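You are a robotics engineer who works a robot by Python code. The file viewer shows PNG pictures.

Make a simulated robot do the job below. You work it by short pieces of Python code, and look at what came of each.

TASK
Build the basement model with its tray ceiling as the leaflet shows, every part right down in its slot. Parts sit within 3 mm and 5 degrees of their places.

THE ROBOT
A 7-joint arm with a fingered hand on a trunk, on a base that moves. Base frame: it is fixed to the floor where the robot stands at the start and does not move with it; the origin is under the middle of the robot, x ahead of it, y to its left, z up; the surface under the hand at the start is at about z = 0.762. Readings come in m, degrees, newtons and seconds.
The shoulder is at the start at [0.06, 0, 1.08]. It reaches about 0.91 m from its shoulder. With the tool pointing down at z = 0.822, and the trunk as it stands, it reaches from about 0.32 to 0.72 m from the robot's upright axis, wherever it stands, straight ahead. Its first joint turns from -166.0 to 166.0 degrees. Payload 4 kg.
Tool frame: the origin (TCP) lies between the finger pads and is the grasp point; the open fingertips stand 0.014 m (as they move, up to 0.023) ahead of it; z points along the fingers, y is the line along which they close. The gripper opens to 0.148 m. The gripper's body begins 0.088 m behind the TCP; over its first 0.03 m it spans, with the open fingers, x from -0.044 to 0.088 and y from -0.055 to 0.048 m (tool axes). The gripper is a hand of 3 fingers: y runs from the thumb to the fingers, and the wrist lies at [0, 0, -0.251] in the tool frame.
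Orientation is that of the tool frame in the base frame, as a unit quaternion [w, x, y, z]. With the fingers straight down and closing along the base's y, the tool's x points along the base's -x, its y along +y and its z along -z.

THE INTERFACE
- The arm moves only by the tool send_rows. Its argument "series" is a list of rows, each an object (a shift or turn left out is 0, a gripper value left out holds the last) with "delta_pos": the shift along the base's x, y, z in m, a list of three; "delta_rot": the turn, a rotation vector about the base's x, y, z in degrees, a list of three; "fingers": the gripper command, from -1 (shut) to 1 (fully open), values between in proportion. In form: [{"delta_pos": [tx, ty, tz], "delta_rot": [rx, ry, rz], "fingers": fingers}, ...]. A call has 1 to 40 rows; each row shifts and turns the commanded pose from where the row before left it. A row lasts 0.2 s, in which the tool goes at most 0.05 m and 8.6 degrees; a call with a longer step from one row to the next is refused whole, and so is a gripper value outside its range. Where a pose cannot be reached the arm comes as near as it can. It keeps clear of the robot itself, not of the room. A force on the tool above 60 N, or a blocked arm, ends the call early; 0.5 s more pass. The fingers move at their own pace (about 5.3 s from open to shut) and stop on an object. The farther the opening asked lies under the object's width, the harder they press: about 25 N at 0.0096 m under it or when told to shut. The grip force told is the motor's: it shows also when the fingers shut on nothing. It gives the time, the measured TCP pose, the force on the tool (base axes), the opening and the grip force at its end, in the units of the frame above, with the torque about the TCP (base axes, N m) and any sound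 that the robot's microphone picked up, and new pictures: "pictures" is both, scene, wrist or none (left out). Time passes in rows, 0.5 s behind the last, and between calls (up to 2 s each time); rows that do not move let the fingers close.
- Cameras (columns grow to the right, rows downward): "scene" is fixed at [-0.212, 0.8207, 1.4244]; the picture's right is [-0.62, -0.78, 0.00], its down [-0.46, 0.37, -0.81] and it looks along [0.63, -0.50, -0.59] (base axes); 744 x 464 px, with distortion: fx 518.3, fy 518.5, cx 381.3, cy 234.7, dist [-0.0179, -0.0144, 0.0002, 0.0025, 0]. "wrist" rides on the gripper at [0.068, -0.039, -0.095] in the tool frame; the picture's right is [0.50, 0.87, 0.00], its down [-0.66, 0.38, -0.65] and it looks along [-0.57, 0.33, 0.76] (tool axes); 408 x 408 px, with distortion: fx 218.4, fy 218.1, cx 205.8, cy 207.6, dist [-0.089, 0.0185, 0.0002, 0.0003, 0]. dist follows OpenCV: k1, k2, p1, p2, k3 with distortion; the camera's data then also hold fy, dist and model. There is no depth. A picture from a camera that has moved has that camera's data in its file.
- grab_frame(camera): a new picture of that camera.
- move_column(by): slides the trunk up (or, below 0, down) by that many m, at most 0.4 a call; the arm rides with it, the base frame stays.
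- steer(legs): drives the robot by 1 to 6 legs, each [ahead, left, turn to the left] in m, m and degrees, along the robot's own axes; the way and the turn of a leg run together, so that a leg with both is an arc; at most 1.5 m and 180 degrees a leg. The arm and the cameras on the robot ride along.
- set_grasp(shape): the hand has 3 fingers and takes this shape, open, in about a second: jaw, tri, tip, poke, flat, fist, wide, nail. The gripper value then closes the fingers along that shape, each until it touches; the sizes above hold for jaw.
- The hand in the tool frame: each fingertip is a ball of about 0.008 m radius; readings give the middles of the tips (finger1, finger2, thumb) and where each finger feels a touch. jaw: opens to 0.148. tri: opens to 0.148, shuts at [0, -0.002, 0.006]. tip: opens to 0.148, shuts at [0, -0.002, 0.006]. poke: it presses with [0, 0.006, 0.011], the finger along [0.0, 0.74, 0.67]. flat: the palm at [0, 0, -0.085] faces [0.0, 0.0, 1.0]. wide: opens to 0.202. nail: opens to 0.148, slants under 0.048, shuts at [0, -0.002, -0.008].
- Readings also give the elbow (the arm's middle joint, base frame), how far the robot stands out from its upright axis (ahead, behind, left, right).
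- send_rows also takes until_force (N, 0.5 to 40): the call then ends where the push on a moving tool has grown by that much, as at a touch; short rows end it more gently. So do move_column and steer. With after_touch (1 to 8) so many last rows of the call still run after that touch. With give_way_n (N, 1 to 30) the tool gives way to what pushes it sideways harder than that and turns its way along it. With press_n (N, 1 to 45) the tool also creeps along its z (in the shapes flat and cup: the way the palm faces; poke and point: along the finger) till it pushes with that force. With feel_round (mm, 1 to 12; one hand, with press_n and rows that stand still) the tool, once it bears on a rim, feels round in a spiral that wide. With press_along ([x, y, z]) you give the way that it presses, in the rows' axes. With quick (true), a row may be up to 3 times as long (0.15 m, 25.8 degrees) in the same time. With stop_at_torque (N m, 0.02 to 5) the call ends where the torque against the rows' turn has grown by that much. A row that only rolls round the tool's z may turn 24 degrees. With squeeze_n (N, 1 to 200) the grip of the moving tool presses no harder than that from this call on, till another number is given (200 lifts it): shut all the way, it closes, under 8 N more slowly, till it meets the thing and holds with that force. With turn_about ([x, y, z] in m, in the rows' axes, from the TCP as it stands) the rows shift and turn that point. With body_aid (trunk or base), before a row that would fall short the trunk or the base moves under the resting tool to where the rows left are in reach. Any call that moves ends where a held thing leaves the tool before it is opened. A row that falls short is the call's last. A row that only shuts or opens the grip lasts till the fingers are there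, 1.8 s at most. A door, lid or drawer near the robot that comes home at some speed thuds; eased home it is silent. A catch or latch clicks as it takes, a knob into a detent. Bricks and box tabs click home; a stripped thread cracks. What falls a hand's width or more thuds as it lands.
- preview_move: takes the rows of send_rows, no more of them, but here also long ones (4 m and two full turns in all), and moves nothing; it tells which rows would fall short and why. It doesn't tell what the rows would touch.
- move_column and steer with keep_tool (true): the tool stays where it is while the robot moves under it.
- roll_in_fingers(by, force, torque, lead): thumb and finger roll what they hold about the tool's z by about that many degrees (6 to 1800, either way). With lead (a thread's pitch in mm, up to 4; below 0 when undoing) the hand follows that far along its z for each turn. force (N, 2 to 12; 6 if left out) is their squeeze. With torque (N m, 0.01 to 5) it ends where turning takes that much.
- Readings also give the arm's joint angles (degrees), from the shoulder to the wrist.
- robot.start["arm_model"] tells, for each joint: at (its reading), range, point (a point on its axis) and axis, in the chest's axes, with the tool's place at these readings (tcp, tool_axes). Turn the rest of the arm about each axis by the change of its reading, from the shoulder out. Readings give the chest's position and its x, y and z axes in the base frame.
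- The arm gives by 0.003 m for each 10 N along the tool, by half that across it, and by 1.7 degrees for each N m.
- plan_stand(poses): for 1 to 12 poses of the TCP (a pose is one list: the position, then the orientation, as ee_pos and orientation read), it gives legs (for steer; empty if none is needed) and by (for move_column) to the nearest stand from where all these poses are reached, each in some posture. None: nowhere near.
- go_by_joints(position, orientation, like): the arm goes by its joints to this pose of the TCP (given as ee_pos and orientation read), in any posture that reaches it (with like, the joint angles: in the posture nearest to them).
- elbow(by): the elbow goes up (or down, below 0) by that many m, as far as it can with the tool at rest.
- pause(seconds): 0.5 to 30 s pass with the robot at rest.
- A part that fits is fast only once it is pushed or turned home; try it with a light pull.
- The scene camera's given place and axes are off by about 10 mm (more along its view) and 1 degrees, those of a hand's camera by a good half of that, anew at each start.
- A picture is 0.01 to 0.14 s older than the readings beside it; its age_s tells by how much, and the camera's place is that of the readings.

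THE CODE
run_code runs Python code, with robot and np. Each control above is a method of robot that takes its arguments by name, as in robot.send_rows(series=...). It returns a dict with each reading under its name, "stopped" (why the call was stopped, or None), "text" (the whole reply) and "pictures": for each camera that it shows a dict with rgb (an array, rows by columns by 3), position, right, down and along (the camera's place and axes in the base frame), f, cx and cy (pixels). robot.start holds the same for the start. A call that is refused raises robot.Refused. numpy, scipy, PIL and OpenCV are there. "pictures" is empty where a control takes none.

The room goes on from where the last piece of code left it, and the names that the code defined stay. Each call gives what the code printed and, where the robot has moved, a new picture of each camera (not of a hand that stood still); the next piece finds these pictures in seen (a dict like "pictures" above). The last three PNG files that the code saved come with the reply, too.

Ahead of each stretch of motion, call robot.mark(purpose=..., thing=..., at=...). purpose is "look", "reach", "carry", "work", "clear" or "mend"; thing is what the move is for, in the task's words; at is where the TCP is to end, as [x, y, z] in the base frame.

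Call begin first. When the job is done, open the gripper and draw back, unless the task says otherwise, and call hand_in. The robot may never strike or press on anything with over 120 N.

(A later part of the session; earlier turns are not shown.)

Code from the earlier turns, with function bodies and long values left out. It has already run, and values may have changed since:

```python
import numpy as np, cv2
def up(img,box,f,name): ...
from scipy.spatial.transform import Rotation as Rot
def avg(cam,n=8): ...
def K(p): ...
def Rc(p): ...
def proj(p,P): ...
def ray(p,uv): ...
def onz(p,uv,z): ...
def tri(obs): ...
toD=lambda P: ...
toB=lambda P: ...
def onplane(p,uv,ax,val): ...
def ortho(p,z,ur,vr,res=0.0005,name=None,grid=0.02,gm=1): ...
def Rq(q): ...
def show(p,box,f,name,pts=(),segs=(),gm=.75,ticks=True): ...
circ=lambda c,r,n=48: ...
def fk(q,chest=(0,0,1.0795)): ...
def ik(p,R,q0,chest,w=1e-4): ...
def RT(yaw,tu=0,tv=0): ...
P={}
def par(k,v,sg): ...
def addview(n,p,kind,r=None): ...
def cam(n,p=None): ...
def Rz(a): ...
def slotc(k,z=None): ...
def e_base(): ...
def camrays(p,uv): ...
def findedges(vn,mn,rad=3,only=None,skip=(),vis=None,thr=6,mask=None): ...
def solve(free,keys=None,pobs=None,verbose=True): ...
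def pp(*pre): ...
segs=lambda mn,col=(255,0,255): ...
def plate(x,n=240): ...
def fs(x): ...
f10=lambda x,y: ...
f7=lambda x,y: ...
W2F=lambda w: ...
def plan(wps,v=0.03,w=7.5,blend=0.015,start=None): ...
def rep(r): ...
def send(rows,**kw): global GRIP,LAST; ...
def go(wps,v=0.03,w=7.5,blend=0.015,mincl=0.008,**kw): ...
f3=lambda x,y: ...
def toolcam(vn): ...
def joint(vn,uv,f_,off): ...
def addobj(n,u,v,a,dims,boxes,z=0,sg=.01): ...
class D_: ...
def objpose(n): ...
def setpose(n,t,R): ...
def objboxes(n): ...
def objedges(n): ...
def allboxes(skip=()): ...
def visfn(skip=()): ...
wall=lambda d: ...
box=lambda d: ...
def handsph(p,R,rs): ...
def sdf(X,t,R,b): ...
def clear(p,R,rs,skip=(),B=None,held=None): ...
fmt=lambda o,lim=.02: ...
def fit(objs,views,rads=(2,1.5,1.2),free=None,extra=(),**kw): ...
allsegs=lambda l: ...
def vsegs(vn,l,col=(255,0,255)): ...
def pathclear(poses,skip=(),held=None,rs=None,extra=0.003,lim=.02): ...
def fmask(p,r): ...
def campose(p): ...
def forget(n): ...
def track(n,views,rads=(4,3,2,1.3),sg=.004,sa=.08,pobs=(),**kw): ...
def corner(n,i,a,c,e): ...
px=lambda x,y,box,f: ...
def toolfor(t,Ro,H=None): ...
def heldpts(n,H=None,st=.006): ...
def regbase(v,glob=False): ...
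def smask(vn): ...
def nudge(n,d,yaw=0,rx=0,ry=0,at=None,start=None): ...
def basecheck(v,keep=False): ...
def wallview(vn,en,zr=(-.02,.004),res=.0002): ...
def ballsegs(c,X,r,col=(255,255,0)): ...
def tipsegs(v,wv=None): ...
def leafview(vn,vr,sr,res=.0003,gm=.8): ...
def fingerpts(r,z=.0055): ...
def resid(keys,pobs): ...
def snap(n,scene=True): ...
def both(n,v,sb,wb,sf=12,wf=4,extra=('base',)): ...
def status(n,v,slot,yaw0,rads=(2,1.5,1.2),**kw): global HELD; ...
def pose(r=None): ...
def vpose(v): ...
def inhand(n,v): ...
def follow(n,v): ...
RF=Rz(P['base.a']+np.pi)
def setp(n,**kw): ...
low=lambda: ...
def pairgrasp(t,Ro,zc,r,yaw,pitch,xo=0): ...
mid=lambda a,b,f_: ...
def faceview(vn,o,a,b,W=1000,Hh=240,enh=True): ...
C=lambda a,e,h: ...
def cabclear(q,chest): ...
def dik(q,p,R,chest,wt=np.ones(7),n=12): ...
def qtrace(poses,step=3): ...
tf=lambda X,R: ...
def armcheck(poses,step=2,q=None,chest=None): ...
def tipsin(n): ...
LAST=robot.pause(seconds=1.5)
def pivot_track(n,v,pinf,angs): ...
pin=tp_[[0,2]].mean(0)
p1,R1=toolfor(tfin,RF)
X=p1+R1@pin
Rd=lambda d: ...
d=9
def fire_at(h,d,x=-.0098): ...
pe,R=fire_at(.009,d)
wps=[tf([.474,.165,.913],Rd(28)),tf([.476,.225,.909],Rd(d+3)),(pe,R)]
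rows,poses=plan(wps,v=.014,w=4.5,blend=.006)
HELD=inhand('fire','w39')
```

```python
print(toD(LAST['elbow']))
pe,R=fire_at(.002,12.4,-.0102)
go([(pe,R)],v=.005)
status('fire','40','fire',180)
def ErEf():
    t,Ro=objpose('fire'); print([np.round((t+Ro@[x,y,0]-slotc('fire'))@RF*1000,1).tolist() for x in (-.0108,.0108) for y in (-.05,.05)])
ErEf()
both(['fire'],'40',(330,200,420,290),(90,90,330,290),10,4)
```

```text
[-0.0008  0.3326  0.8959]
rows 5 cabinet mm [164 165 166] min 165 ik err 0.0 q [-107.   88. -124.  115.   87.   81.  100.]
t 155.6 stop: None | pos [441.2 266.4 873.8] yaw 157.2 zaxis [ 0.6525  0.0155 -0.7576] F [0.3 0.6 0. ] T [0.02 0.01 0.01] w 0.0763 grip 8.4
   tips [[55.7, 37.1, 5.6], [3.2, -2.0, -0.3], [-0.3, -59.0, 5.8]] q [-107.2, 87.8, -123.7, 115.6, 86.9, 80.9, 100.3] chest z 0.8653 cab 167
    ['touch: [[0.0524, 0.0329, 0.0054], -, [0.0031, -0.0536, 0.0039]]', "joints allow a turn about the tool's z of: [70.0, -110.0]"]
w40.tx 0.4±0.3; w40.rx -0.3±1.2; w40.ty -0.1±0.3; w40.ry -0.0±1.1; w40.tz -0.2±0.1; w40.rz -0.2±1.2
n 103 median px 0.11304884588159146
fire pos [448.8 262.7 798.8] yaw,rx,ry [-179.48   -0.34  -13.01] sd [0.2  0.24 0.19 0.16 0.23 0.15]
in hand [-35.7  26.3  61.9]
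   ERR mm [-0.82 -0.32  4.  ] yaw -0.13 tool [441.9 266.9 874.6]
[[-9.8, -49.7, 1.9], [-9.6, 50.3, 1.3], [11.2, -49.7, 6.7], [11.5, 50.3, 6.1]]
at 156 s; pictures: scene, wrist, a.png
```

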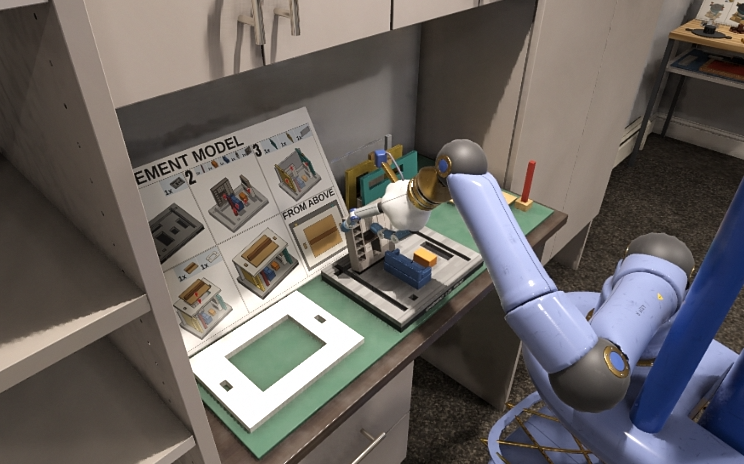

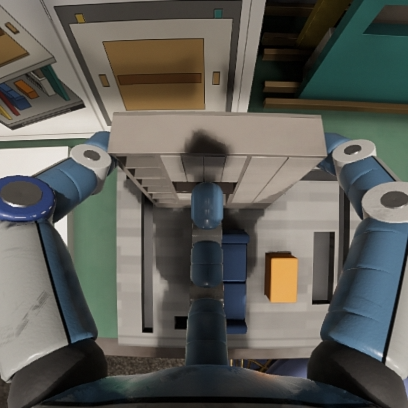

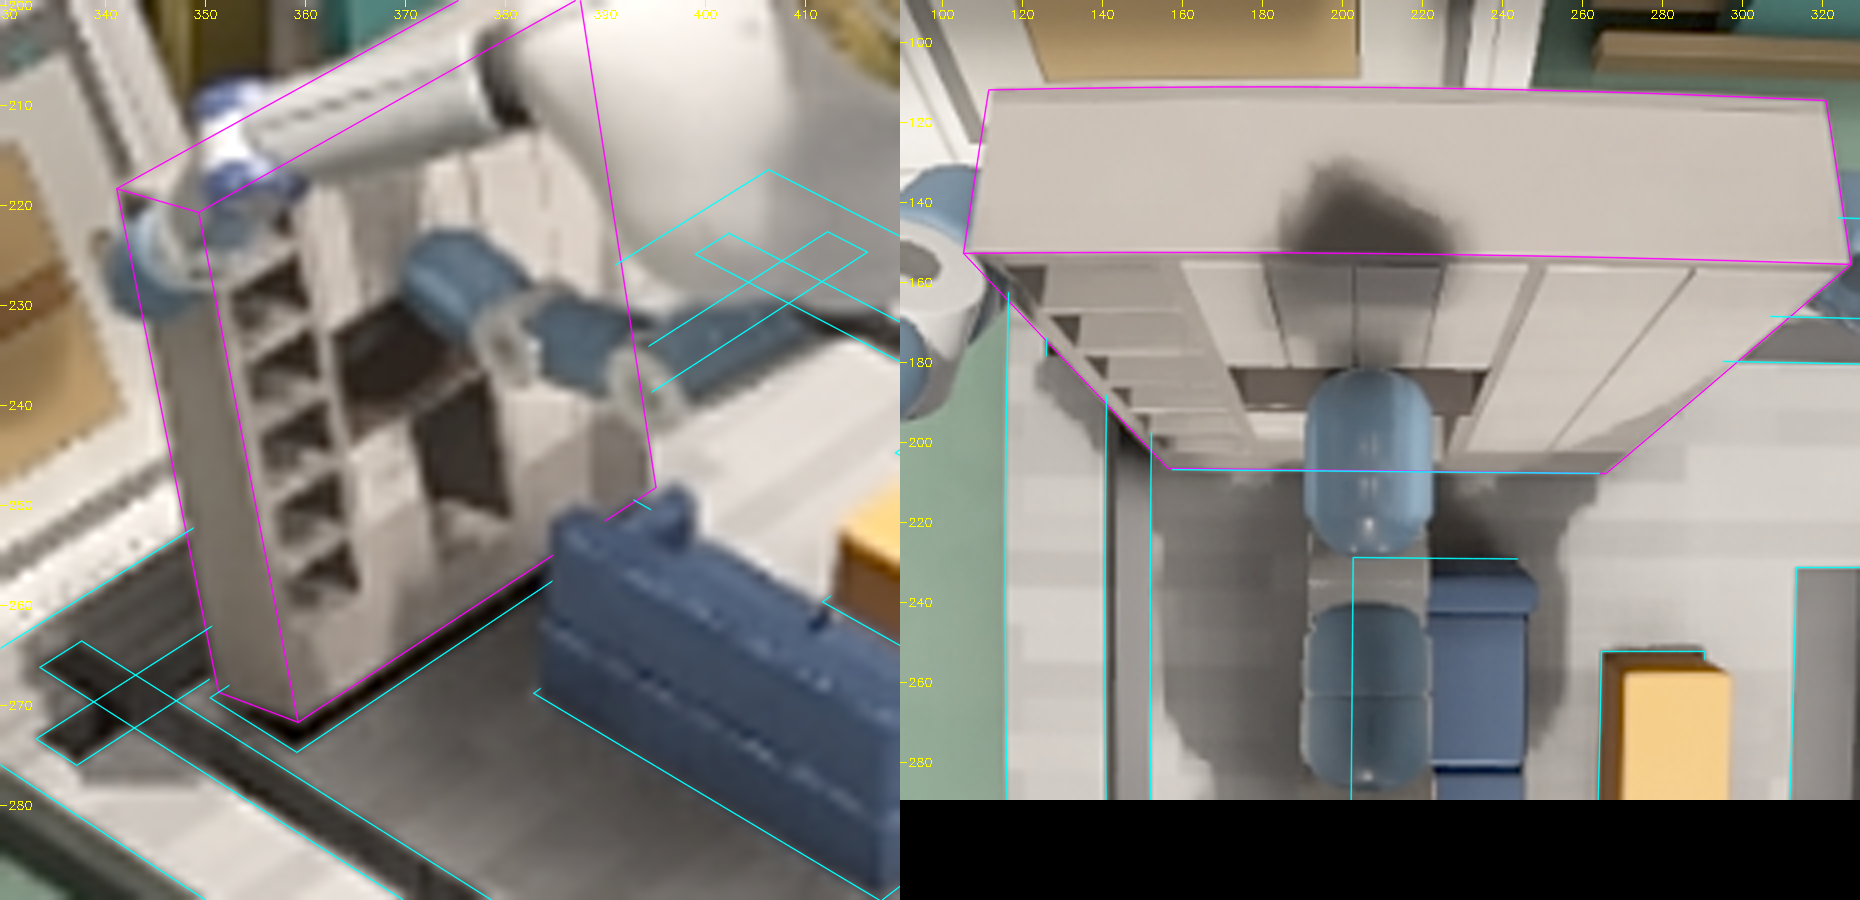

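```python
a=nudge('fire',[.8,.35,-2],.1,.2); b=nudge('fire',[.6,.35,-8.5],.1,.2)
go([a,b],v=.002,blend=0,until_force=3)
status('fire','41','fire',180,skip=['0.z0']); ErEf(); tipsin('fire')
both(['fire'],'41',(330,200,420,290),(90,90,330,290),10,4)
```

```text
rows 7 cabinet mm [166 168 171 173] min 167 ik err 0.0 q [-107.   89. -123.  116.   88.   80.  100.]
t 157.3 stop: None | pos [442.3 265.6 866.6] yaw 157.8 zaxis [ 0.6567  0.0276 -0.7537] F [ 0.1 -0.3  1.1] T [ 0.03 -0.02 -0.03] w 0.0763 grip 7.9
   tips [[55.7, 37.3, 4.2], [3.2, -2.0, -0.3], [-0.3, -59.0, 5.8]] q [-107.7, 88.4, -122.7, 116.8, 88.3, 80.0, 99.6] chest z 0.8653 cab 174
    ['touch: [[0.0527, 0.0317, 0.0052], -, [0.0025, -0.0542, 0.0039]]', "joints allow a turn about the tool's z of: [70.0, -150.0]"]
w41.tx 0.7±0.3; w41.rx -1.7±1.2; w41.ty 0.8±0.3; w41.ry 1.9±1.1; w41.tz -0.2±0.1; w41.rz 0.4±1.0
n 87 median px 0.1616097816582085
fire pos [448.6 263.8 791.3] yaw,rx,ry [-178.69   -1.06  -13.73] sd [0.28 0.25 0.21 0.18 0.24 0.2 ]
in hand [-37.5  26.7  60.4]
   ERR mm [-0.96  0.79 -3.6 ] yaw 0.67 tool [443.4 267.  866.9]
[[-9.1, -50.9, -5.2], [-10.0, 49.0, -7.1], [11.9, -50.6, -0.1], [11.0, 49.3, -2.0]]
tips in part [[2.2, 55.2, 94.3], [21.0, -4.9, 75.5], [1.5, -56.2, 92.5]]
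at 157 s; pictures: scene, wrist, a.png
```

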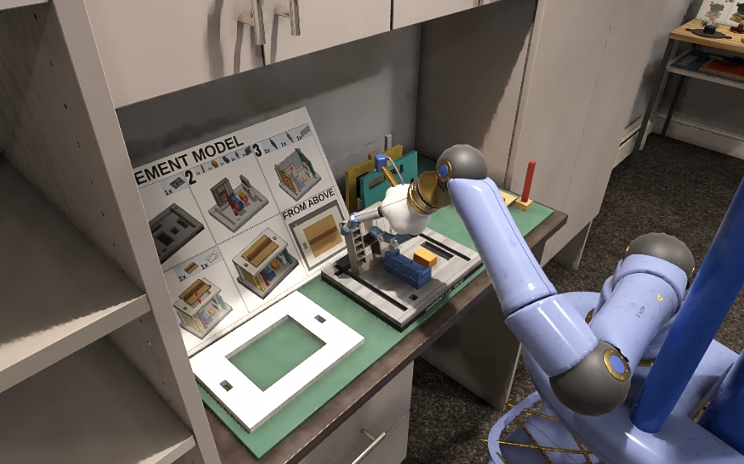

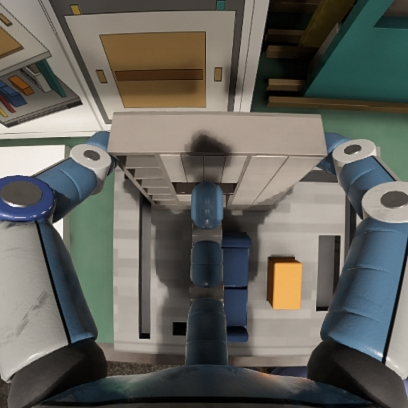

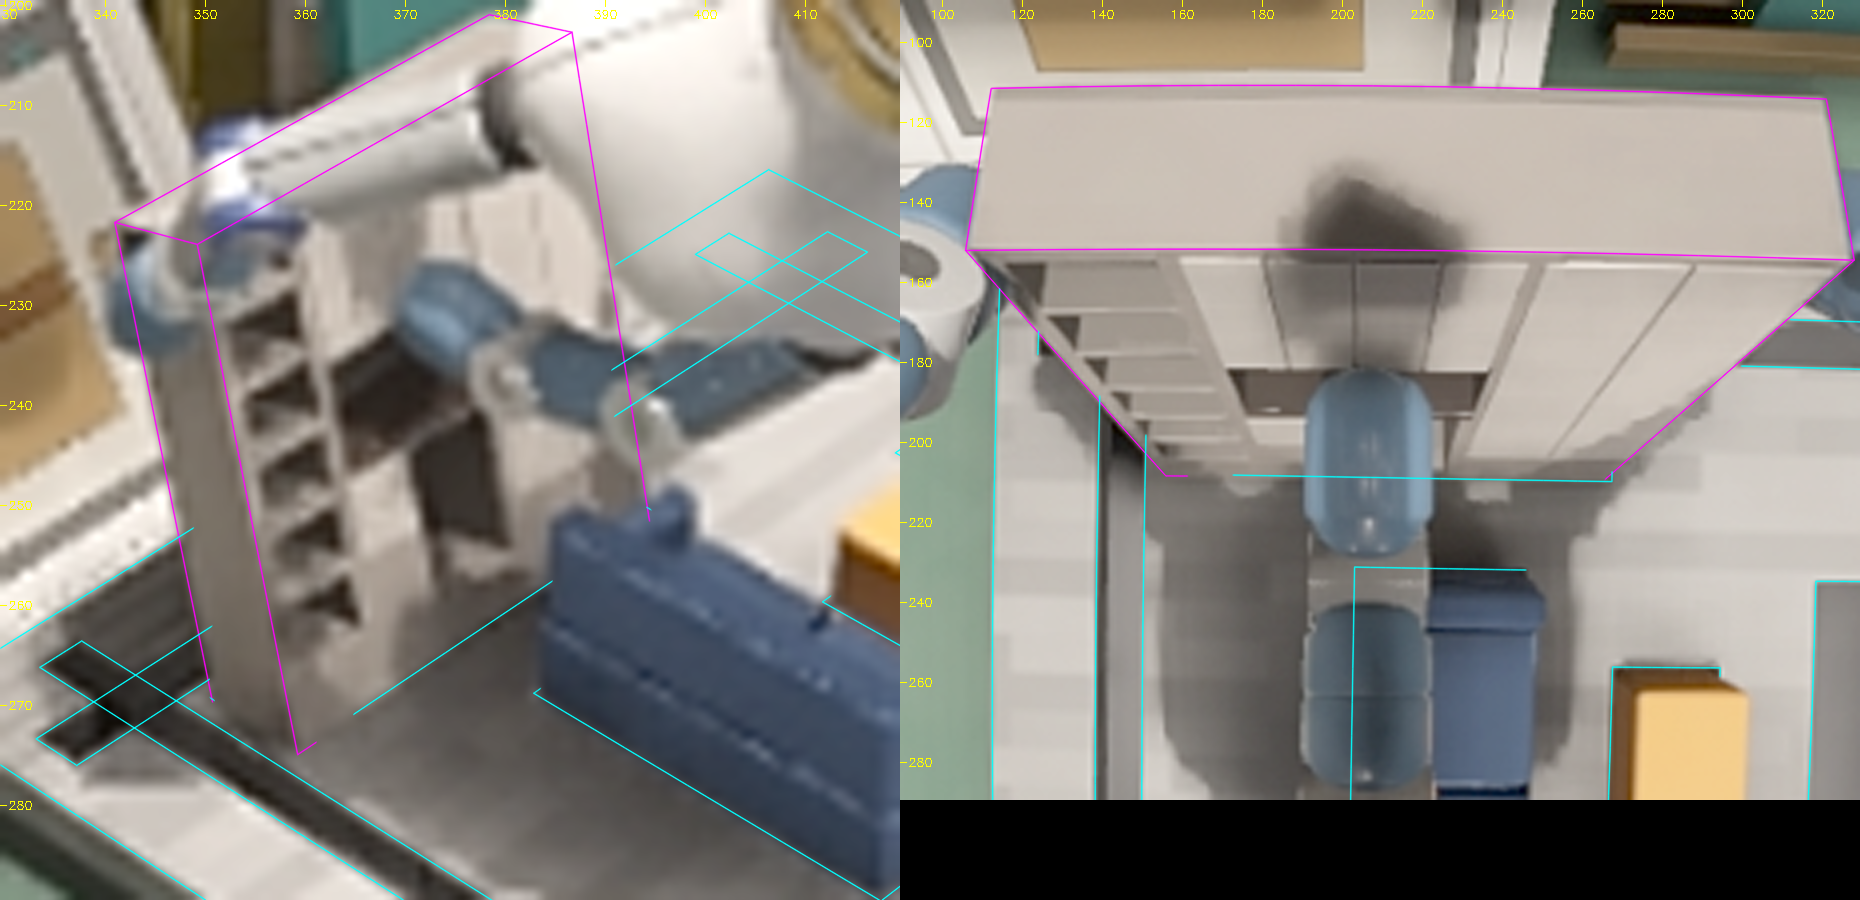

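```python
a=nudge('fire',[.5,-.5,0],-.6,-.9,-1.5); b=nudge('fire',[.5,-.6,-2.5],-.6,-1.0,-5)
rows,poses=plan([a,b],v=.002,w=1.2,blend=0); pathclear(poses,skip=('fire',),rs=[.068,.001,.059])
go([a,b],v=.002,w=1.2,blend=0,until_force=4)
status('fire','42','fire',180,skip=['0.z0']); ErEf(); tipsin('fire')
both(['fire'],'42',(330,200,420,290),(90,90,330,290),10,4)
```

```text
clear: sofa:f2@6 14.2
rows 7 cabinet mm [175 182 194 201] min 175 ik err 0.0 q [-111.   93. -123.  120.   90.   76.  100.]
t 159.1 stop: None | pos [435.6 266.7 862.2] yaw 159.0 zaxis [ 0.7161  0.009  -0.6979] F [-0.8  1.  -0.5] T [0.01 0.04 0.02] w 0.0763 grip 8.1
   tips [[55.7, 37.3, 4.2], [3.2, -2.0, -0.3], [-0.3, -59.0, 5.8]] q [-107.6, 97.3, -126.9, 120.6, 93.1, 82.3, 100.5] chest z 0.8651 cab 201
    ['touch: [[0.0528, 0.0318, 0.0047], -, [0.0033, -0.0541, 0.0041]]', "joints allow a turn about the tool's z of: [70.0, -270.0]"]
w42.tx -0.5±0.3; w42.rx 0.3±1.3; w42.ty -0.2±0.3; w42.ry -1.6±1.1; w42.tz -0.4±0.1; w42.rz -0.2±1.2
n 85 median px 0.25311428435248107
fire pos [449.2 263.  787.2] yaw,rx,ry [-179.33    0.07   -8.14] sd [0.32 0.31 0.27 0.18 0.28 0.23]
in hand [-37.2  25.8  61.9]
   ERR mm [-0.42 -0.04 -7.64] yaw 0.03 tool [436.3 267.  862.7]
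[[-10.2, -50.0, -9.2], [-10.3, 50.0, -9.1], [11.1, -50.0, -6.2], [11.1, 50.0, -6.1]]
tips in part [[2.4, 56.0, 94.6], [21.4, -4.2, 76.1], [1.6, -55.4, 92.9]]
at 159 s; pictures: scene, wrist, a.png
```

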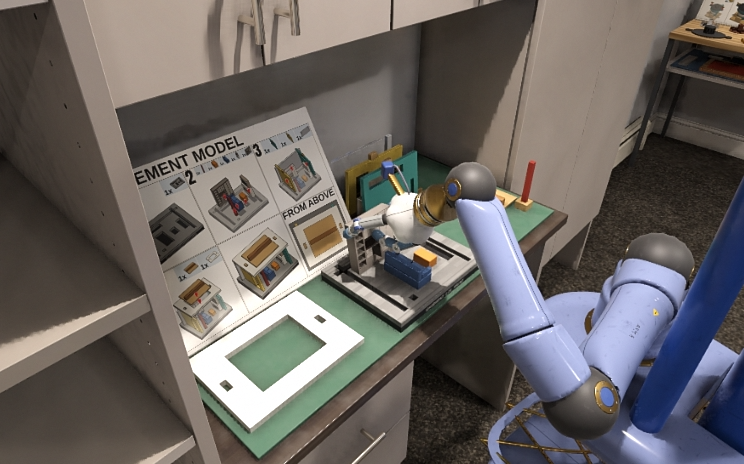

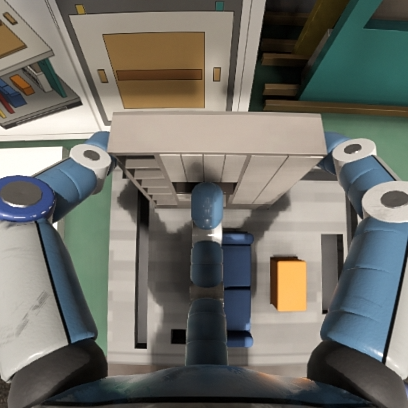

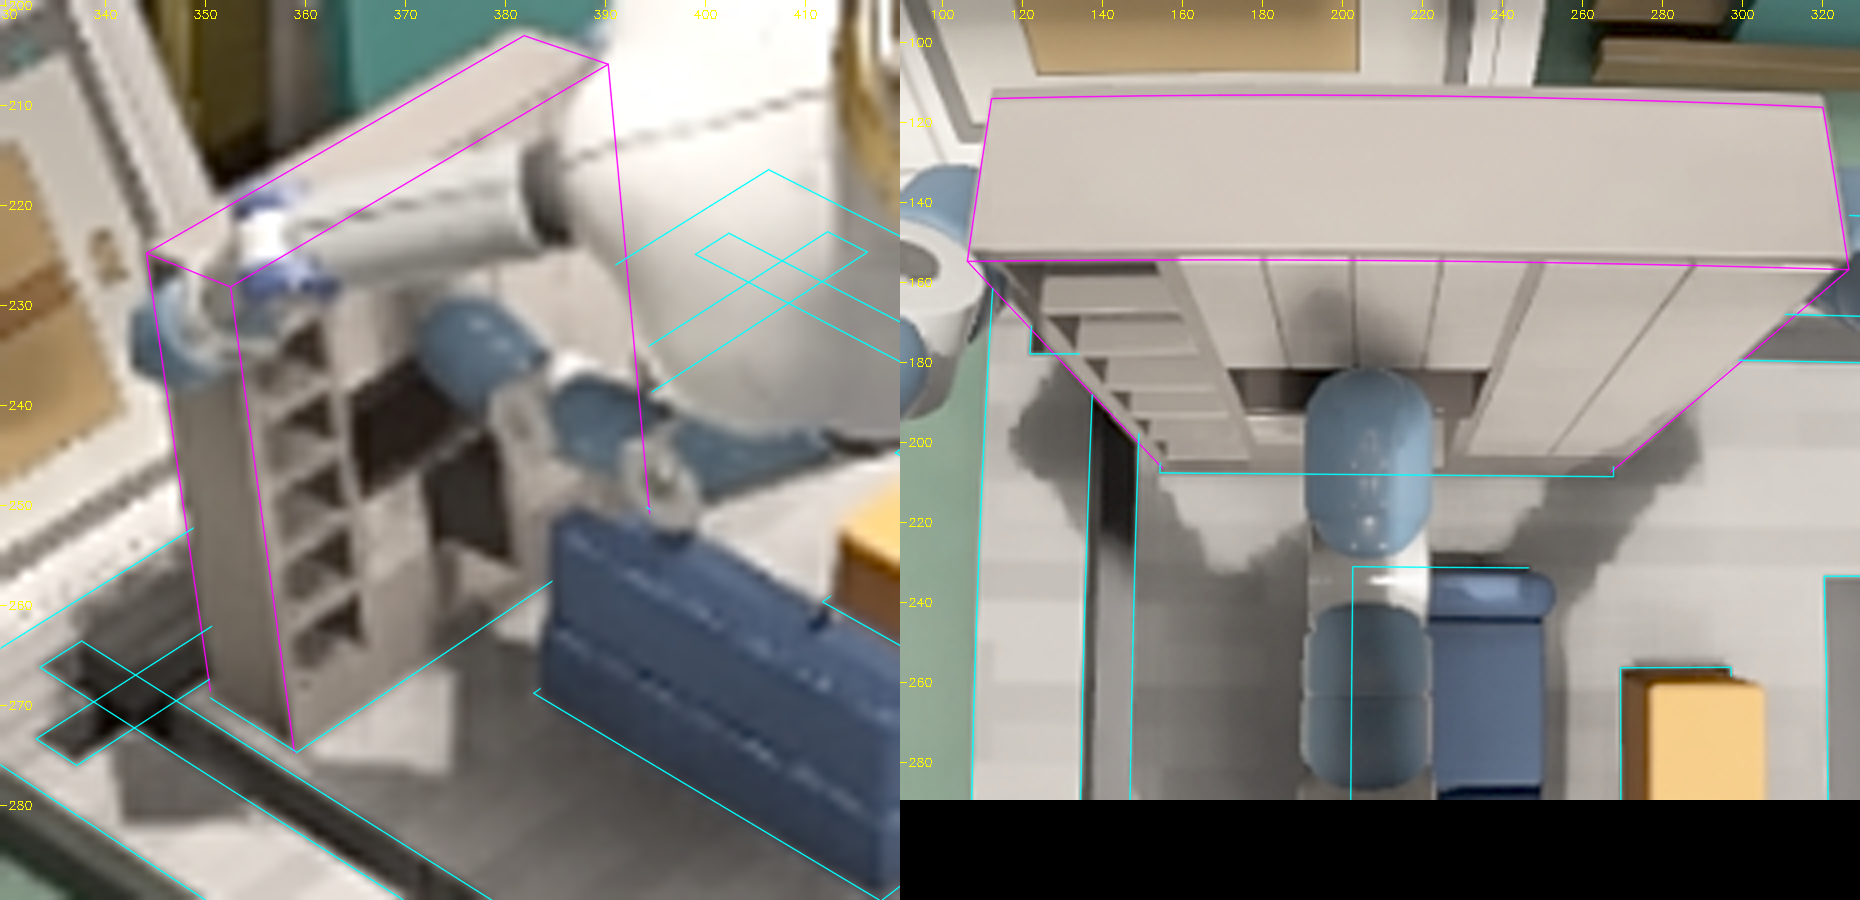

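```python
t,Ro=objpose('fire'); p0,R0=pose(); tp_=np.array(LAST['fingertips']); pin=tp_[[0,2]].mean(0); pinp=(p0+R0@pin-t)@Ro
X=slotc('fire')-[0,0,.0105]+RF@pinp
Rh=lambda d:Rot.from_rotvec(RF[:,1]*np.radians(-d)).as_matrix()@R0
wps=[tf(X+[.001,0,0],Rh(12)),tf(X,Rh(33))]
rows,poses=plan(wps,v=.005,w=3,blend=0); pathclear(poses,skip=('fire',),rs=[.068,.001,.059]); print(fmt(clear(*wps[-1],.079,skip=('fire',)),.03))
go(wps,v=.005,w=3,blend=0,until_force=9)
snap('w43'); regbase('w43'); setpose('fire',slotc('fire')-[0,0,.01],RF); track('fire',['w43','s43'],(3,2,1.3),skip=['0.z0']); ErEf(); tipsin('fire'); basecheck('s43')
both(['fire'],'43',(330,200,420,290),(60,60,360,330),10,3)
```

```text
clear: sofa:f2@0 13.5
sofa:f2 10.4
rows 13 cabinet mm [196 177 155 131 108  85  73] min 73 ik err 0.0 q [ -94.   77. -121.   96.   76.  106.  103.]
t 162.1 stop: None | pos [418.2 266.1 877.9] yaw 151.4 zaxis [ 0.2243 -0.0001 -0.9745] F [ 0.4  0.  -0.9] T [0.04 0.02 0.01] w 0.0763 grip 8.2
   tips [[55.7, 37.3, 4.2], [3.2, -2.0, -0.3], [-0.3, -59.0, 5.8]] q [-98.0, 69.7, -114.1, 95.5, 69.2, 97.7, 105.8] chest z 0.8638 cab 74
    ['touch: [[0.0538, 0.0316, 0.0045], -, [0.0026, -0.0535, 0.0041]]', "joints allow a turn about the tool's z of: [70.0, -320.0]"]
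w43.tx -0.4±0.3; w43.rx 3.0±1.0; w43.ty -0.7±0.2; w43.ry -0.8±0.9; w43.tz -0.3±0.1; w43.rz -1.0±0.8
n 69 median px 0.2605937402689881
fire pos [450.4 263.  787. ] yaw,rx,ry [-178.91   -0.29    0.35] sd [0.33 0.64 0.33 0.14 0.52 0.21]
[[-11.2, -50.1, -7.6], [-12.0, 49.9, -8.1], [10.4, -49.9, -7.7], [9.6, 50.1, -8.2]]
tips in part [[2.1, 55.8, 93.9], [28.1, -4.6, 92.2], [1.7, -55.6, 91.4]]
base shift mm,mm,mrad [0.12 0.01 1.36]
at 162 s; pictures: scene, wrist, a.png
```

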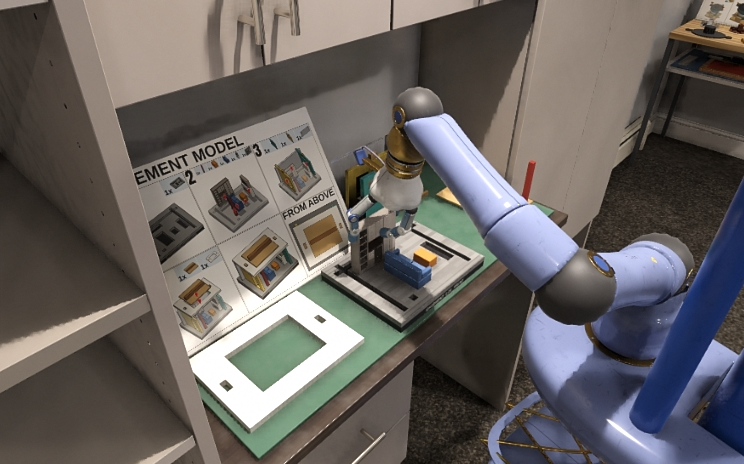

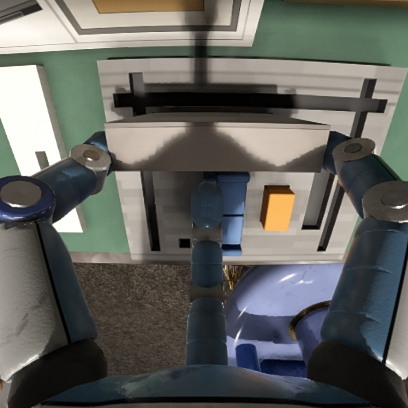

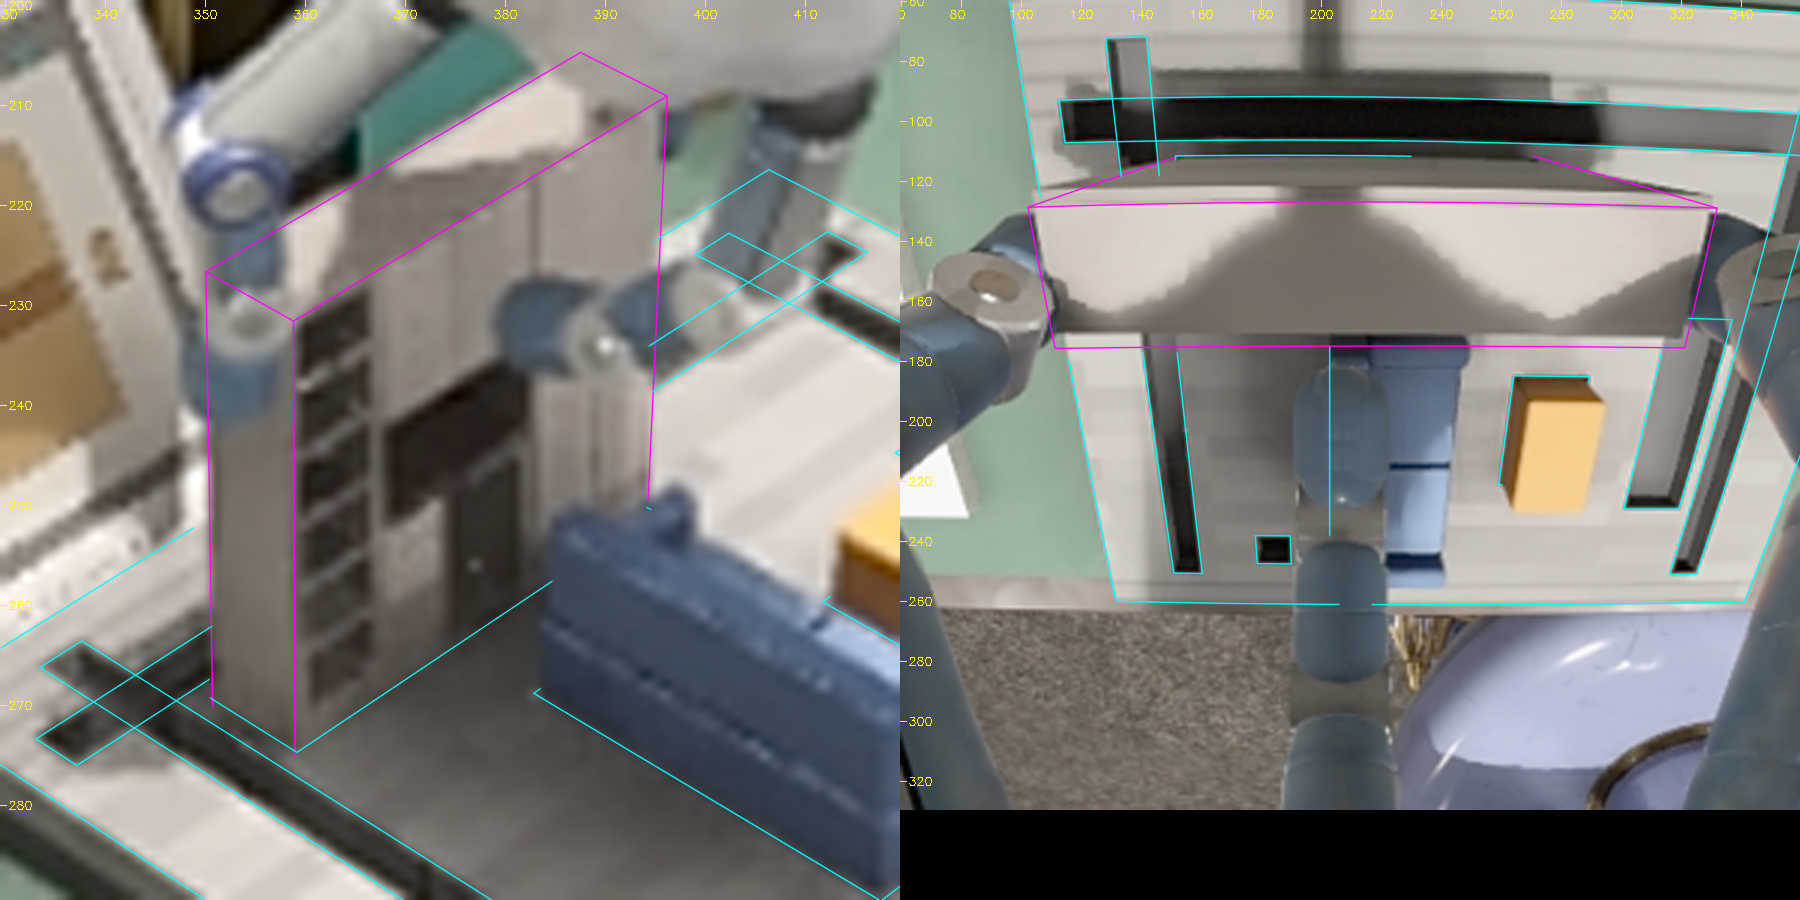

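```python
track('fire',['w43','s43'],(6,5,3,2,1.3),skip=['0.z0']); ErEf(); tipsin('fire')
p0,R0=pose()
robot.mark(purpose='work',thing='fireplace',at=toB(p0-[.001,0,.003]).tolist())
go([(p0-[.0012,0,.0045],R0)],v=.002,until_force=4)
snap('w44'); regbase('w44'); track('fire',['w44','s44'],(6,5,3,2,1.3),skip=['0.z0']); ErEf(); tipsin('fire')
both(['fire'],'44',(330,200,420,290),(60,60,360,330),10,3)
```

```text
n 81 median px 0.14968945777491638
fire pos [449.2 262.9 785.5] yaw,rx,ry [-179.37   -0.4    -1.25] sd [0.25 0.57 0.31 0.11 0.45 0.16]
[[-10.4, -49.9, -9.3], [-10.4, 50.1, -10.0], [11.2, -49.9, -8.8], [11.2, 50.1, -9.5]]
tips in part [[3.1, 55.5, 95.5], [29.5, -4.7, 92.9], [3.5, -55.9, 92.7]]
rows 5 cabinet mm [72 75 76] min 73 ik err 0.0 q [ -98.   70. -114.   96.   69.   98.  106.]
t 163.5 stop: stopped in row 5: the force on the tool changed by as much as was asked; the commanded pose now lies on the row's line, as far along as the tool got | pos [416.7 266.2 877. ] yaw 151.4 zaxis [ 0.2281 -0.0014 -0.9736] F [0.1 0.6 1.3] T [-0.06 -0.05 -0.01] w 0.0768 grip 7.8
   tips [[55.7, 36.7, 5.6], [3.2, -2.0, -0.3], [-0.3, -59.0, 5.8]] q [-98.2, 69.8, -114.1, 95.6, 69.2, 97.6, 105.9] chest z 0.8638 cab 75
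    ['touch: [[0.0543, 0.032, 0.0055], -, [0.0022, -0.0536, 0.0042]]', "joints allow a turn about the tool's z of: [70.0, -320.0]", "stopped in row 5: the force on the tool changed by as much as was asked; the commanded pose now lies on the row's line, as far along as the tool got"]
w44.tx -0.3±0.3; w44.rx 0.1±0.9; w44.ty -0.1±0.2; w44.ry -1.2±1.0; w44.tz -0.8±0.1; w44.rz -0.9±0.7
n 82 median px 0.15749647146023854
fire pos [449.4 262.6 784.9] yaw,rx,ry [-179.29   -0.02   -1.02] sd [0.24 0.57 0.26 0.11 0.45 0.16]
[[-10.5, -49.6, -10.1], [-10.6, 50.4, -10.1], [11.1, -49.6, -9.7], [11.0, 50.4, -9.8]]
tips in part [[2.9, 55.3, 93.5], [29.8, -4.5, 92.5], [3.7, -55.6, 92.5]]
at 164 s; pictures: scene, wrist, a.png
```

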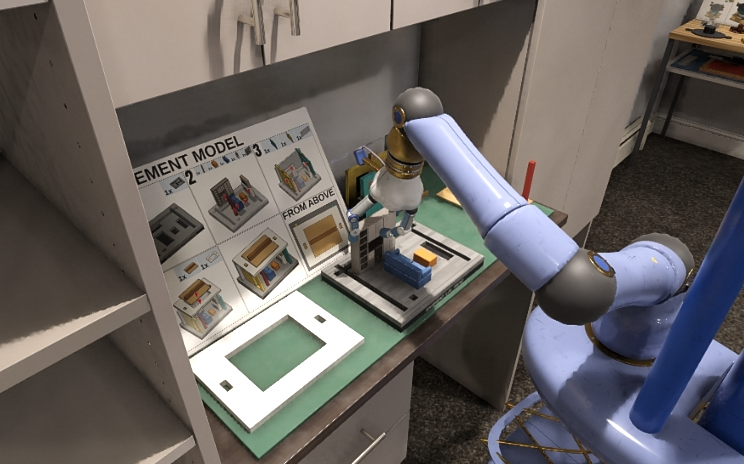

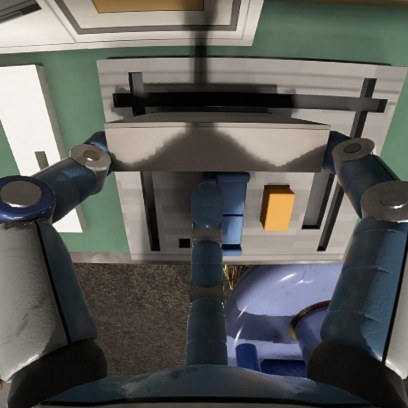

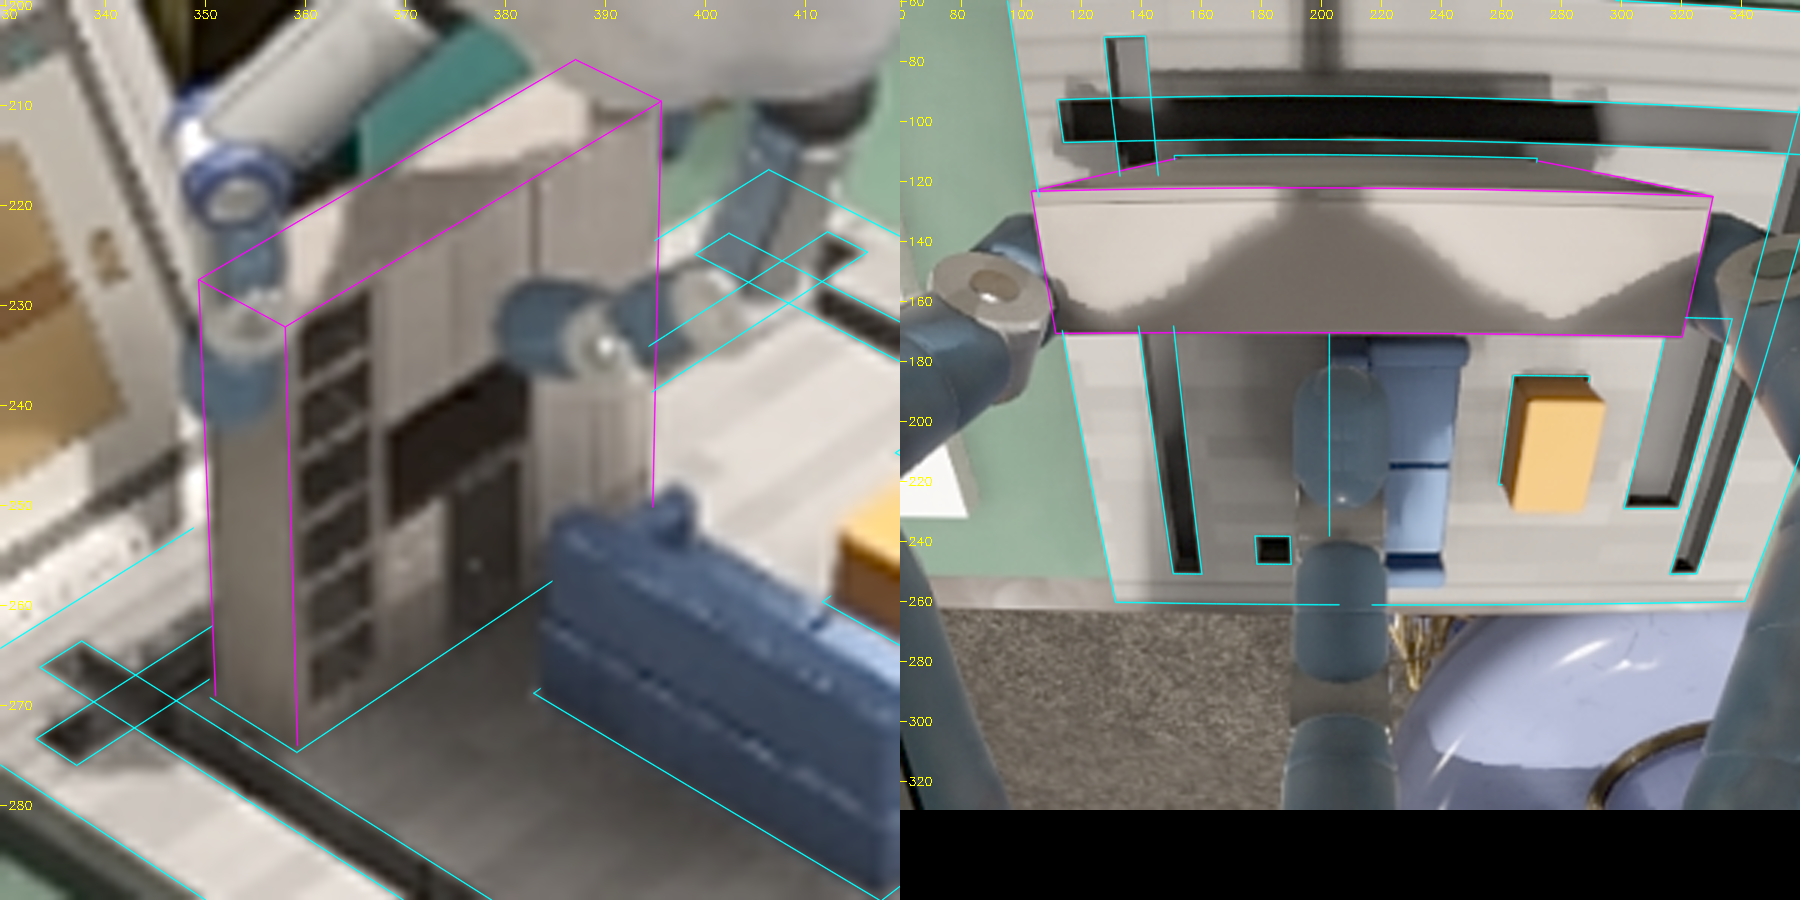

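```python
robot.mark(purpose='clear',thing='fireplace',at=toB(pose()[0]).tolist())
send([{'fingers':W2F(.134)}])
if 'touch' in LAST['text'] or LAST['width']<.128: send([{'fingers':W2F(.134)}])
snap('w45'); regbase('w45'); track('fire',['w45','s45'],(6,5,3,2,1.3),skip=['0.z0']); ErEf(); tipsin('fire')
```

```text
t 165.6 stop: None | pos [416.7 266.2 876.9] yaw 151.4 zaxis [ 0.2263 -0.0007 -0.9741] F [ 0.1 -0.2 -1.4] T [ 0.01 -0.01  0.01] w 0.1388 grip 0.1
   tips [[70.4, 40.6, 5.8], [-65.9, 37.5, 6.0], [0.1, -74.4, 5.8]] q [-98.2, 69.7, -114.1, 95.7, 69.2, 97.6, 105.8] chest z 0.8639 cab 75
    ['mean force: [0.07, 0.1, 0.13]', "joints allow a turn about the tool's z of: [70.0, -320.0]"]
w45.tx -0.2±0.2; w45.rx -0.8±0.9; w45.ty -0.1±0.2; w45.ry -1.7±0.9; w45.tz -0.9±0.1; w45.rz -1.1±0.6
n 102 median px 0.13048823035901688
fire pos [449.5 263.3 784.8] yaw,rx,ry [-179.43   -0.37    0.1 ] sd [0.28 0.51 0.18 0.11 0.36 0.18]
[[-10.8, -50.2, -9.7], [-10.7, 49.8, -10.3], [10.8, -50.3, -9.7], [10.9, 49.7, -10.4]]
tips in part [[-9.5, 65.9, 96.0], [104.3, -4.1, 69.1], [-5.6, -68.8, 93.9]]
at 166 s; pictures: scene, wrist
```

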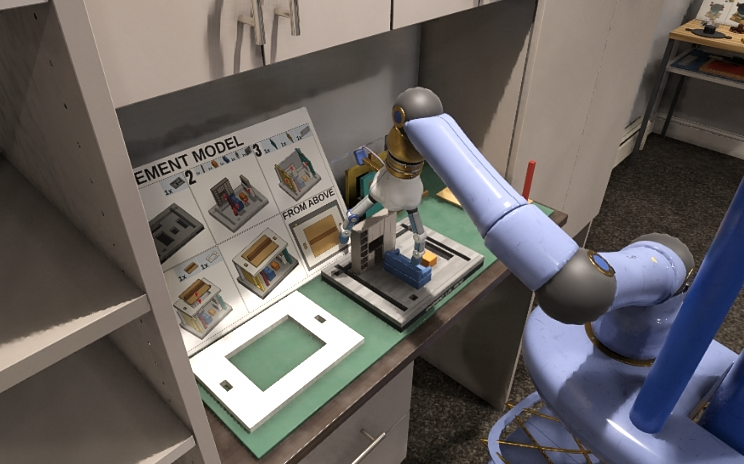

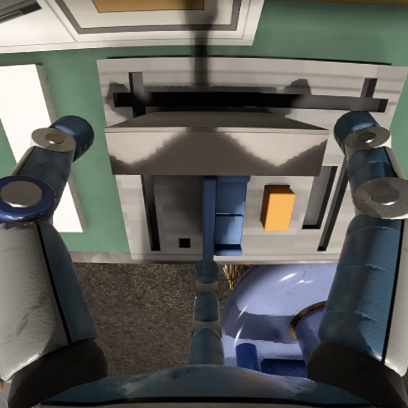

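```python
setpose('fire',slotc('fire')-[0,0,.01],RF)
for n in ('tv','teal','yel','gray','rails'): print(n,np.round(objpose(n)[0],4),np.round(np.degrees([P[n+'.'+k] for k in ('a','rx','ry')]),2),np.round(objboxes(n),4).tolist())
pp('tv')
print(np.round(fingerpts(.045),4))
t,Ro=objpose('tv')
for pitch in (0,4,8,12):
  for zc in (.089,.092):
    p,R=pairgrasp(t,Ro,zc,.039,150,pitch,xo=-.001)
    print(pitch,zc,np.round(p,4),fmt(clear(p,R,.047),.012),'|',fmt(clear(p,R,[.039,.022,.039]),.012))
```

```text
tv [0.5875 0.1305 0.7715] [0.5 0.  0. ] [[-0.0098, 0.0098, -0.0348, 0.0348, 0.0, 0.055], [-0.0058, 0.0032, -0.028, 0.028, 0.055, 0.1]]
teal [0.5604 0.0876 0.7717] [0.86 0.24 5.84] [[-0.0047, 0.0047, -0.0874, 0.0874, 0.0, 0.1194], [-0.0047, 0.0047, -0.0024, 0.0168, 0.1194, 0.1329]]
yel [0.6148 0.0884 0.7715] [0.74 0.   0.  ] [[-0.0047, 0.0047, -0.087, 0.087, 0.0, 0.1194], [-0.0047, 0.0047, -0.0023, 0.0172, 0.1194, 0.1329]]
gray [0.6693 0.0916 0.7715] [0.9 0.  0. ] [[-0.0051, 0.0051, -0.0887, 0.0887, 0.0, 0.1189], [-0.0051, 0.0051, 0.1002, 0.1144, 0.0, 0.1189], [-0.0051, 0.0051, -0.1144, -0.1002, 0.0, 0.1189], [-0.0051, 0.0051, 0.0887, 0.1002, 0.0, 0.0592], [-0.0051, 0.0051, -0.1002, -0.0887, 0.0, 0.0592]]
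rails [0.5595 0.0875 0.7715] [0.5 0.  0. ] [[-0.012, -0.006, -0.1225, 0.1225, 0.0, 0.0133], [0.006, 0.012, -0.1225, 0.1225, 0.0, 0.0133], [0.042, 0.048, -0.1225, 0.1225, 0.0, 0.0133], [0.06, 0.066, -0.1225, 0.1225, 0.0, 0.0133], [0.096, 0.102, -0.1225, 0.1225, 0.0, 0.0133], [0.114, 0.12, -0.1225, 0.1225, 0.0, 0.0133]]
tv.u 587.5±0.0; tv.v 130.5±0.0; tv.a 8.7±0.0; tv.z 0.0±0.0; tv.rx 0.0±0.0; tv.ry 0.0±0.0; tv.x 19.5±0.0; tv.y 69.5±0.0; tv.h 55.0±0.0; tv.t 9.0±0.0; tv.H 100.0±0.0; tv.y2 56.0±0.0; tv.o 4.0±0.0
[[ 0.035  -0.09    0.013 ]
 [ 0.0399 -0.0826  0.0127]
 [ 0.0447 -0.0752  0.0125]
 [ 0.0496 -0.0679  0.0122]
 [ 0.0544 -0.0605  0.012 ]
 [ 0.0593 -0.0531  0.0118]
 [ 0.0642 -0.0457  0.0115]
 [ 0.0642 -0.0457  0.0115]
 [ 0.0625 -0.0396  0.0112]
 [ 0.0608 -0.0334  0.0109]
 [ 0.0591 -0.0272  0.0106]
 [ 0.0574 -0.0211  0.0103]
 [ 0.0557 -0.0149  0.01  ]
 [ 0.0557 -0.0149  0.0105]
 [ 0.053  -0.0098  0.0101]
 [ 0.0503 -0.0047  0.0098]
 [ 0.0477  0.0004  0.0094]
 [ 0.045   0.0055  0.009 ]]
0 0.089 [0.567  0.1303 0.866 ] yel:f1 2.4 tv:f1 3.7 teal:f1 7.6 | tv:th -3.2 yel:f1 3.5 teal:f1 3.6
0 0.092 [0.567  0.1303 0.869 ] yel:f1 3.1 tv:f1 3.7 teal:f1 7.3 | tv:th -3.2 teal:f1 3.3 yel:f1 3.8
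4 0.089 [0.5667 0.1303 0.8646] tv:th 3.7 yel:f1 4.8 teal:f1 7.3 | tv:th -3.2 teal:f1 3.6 yel:f1 6.3
4 0.092 [0.5667 0.1303 0.8676] tv:th 3.7 yel:f1 5.0 teal:f1 7.1 | tv:th -3.2 teal:f1 3.3 yel:f1 6.5
8 0.089 [0.5664 0.1303 0.8632] tv:th 3.7 teal:f1 5.3 yel:f1 6.7 | tv:th -3.2 teal:f1 2.3 yel:th 8.9
8 0.092 [0.5664 0.1303 0.8662] tv:th 3.7 teal:f1 5.2 yel:f1 6.7 | tv:th -3.2 teal:f1 2.0 yel:th 9.1
12 0.089 [0.5663 0.1303 0.8618] teal:f1 2.9 tv:th 3.7 yel:f1 8.2 | tv:th -3.2 teal:f1 -0.2 yel:th 10.5
12 0.092 [0.5663 0.1303 0.8648] teal:f1 2.8 tv:th 3.7 yel:f1 8.2 | tv:th -3.2 teal:f1 -0.5 yel:th 10.5
at 166 s; pictures: none, as the robot has not moved
```

```python
t,Ro=objpose('tv'); pg,Rg=pairgrasp(t,Ro,.091,.039,150,4,xo=-.001)
p0,R0=pose()
wps=[(p0+[0,0,.036],R0,.134),([.46,.18,.928],mid(R0,RT(150.5,16),1),.105),([.54,.133,.925],RT(150.5,12),.078),(pg+[.001,0,.046],RT(150.5,7),.078),(pg+[0,0,.030],Rg,.078)]
rows,poses=plan(wps,v=.016,w=4,blend=.008)
pathclear(poses,lim=.03); qtrace(poses,2); print(robot.preview_move(series=rows)['text'])
```

```text
clear: teal:f1@17 2.7 fire:f1@0 2.7 room:body@14 3.1 yel:f1@19 6.6 sofa:f2@0 12.0 tv:f1@19 17.3
1 [ -97.   68. -115.   93.   68.   99.  107.] 0.0 elbow [0.07 0.3  1.  ] wrist [0.36 0.27 1.14] cab 59
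3 [ -96.   66. -116.   91.   67.  100.  106.] 0.0 elbow [0.08 0.3  1.01] wrist [0.36 0.26 1.16] cab 42
5 [ -93.   65. -116.   92.   66.   99.  102.] 0.0 elbow [0.09 0.29 1.02] wrist [0.37 0.23 1.16] cab 33
7 [ -91.   64. -116.   93.   66.   98.   99.] 0.0 elbow [0.1  0.28 1.03] wrist [0.38 0.2  1.17] cab 25
9 [ -88.   62. -116.   92.   66.   97.   96.] 0.0 elbow [0.12 0.28 1.03] wrist [0.4  0.18 1.17] cab 15
11 [ -82.   61. -112.   88.   66.   97.   96.] 0.0 elbow [0.14 0.26 1.04] wrist [0.42 0.16 1.17] cab 8
13 [ -75.   60. -109.   82.   67.   98.   96.] 0.0 elbow [0.17 0.25 1.04] wrist [0.46 0.15 1.17] cab 8
15 [ -68.   60. -105.   75.   68.  100.   97.] 0.0 elbow [0.2  0.23 1.04] wrist [0.49 0.13 1.17] cab 9
17 [ -59.   61. -100.   64.   69.  104.  101.] 0.0 elbow [0.24 0.2  1.03] wrist [0.53 0.13 1.16] cab 17
19 [-56.  62. -98.  61.  69. 105. 102.] 0.0 elbow [0.25 0.19 1.03] wrist [0.55 0.13 1.15] cab 31
every row is in reach
fingertips at the last pose, as now bent (base frame): [[0.593, 0.143, 0.893], [0.469, 0.197, 0.885], [0.57, 0.277, 0.893]]
at 166 s; pictures: scene, wrist
```

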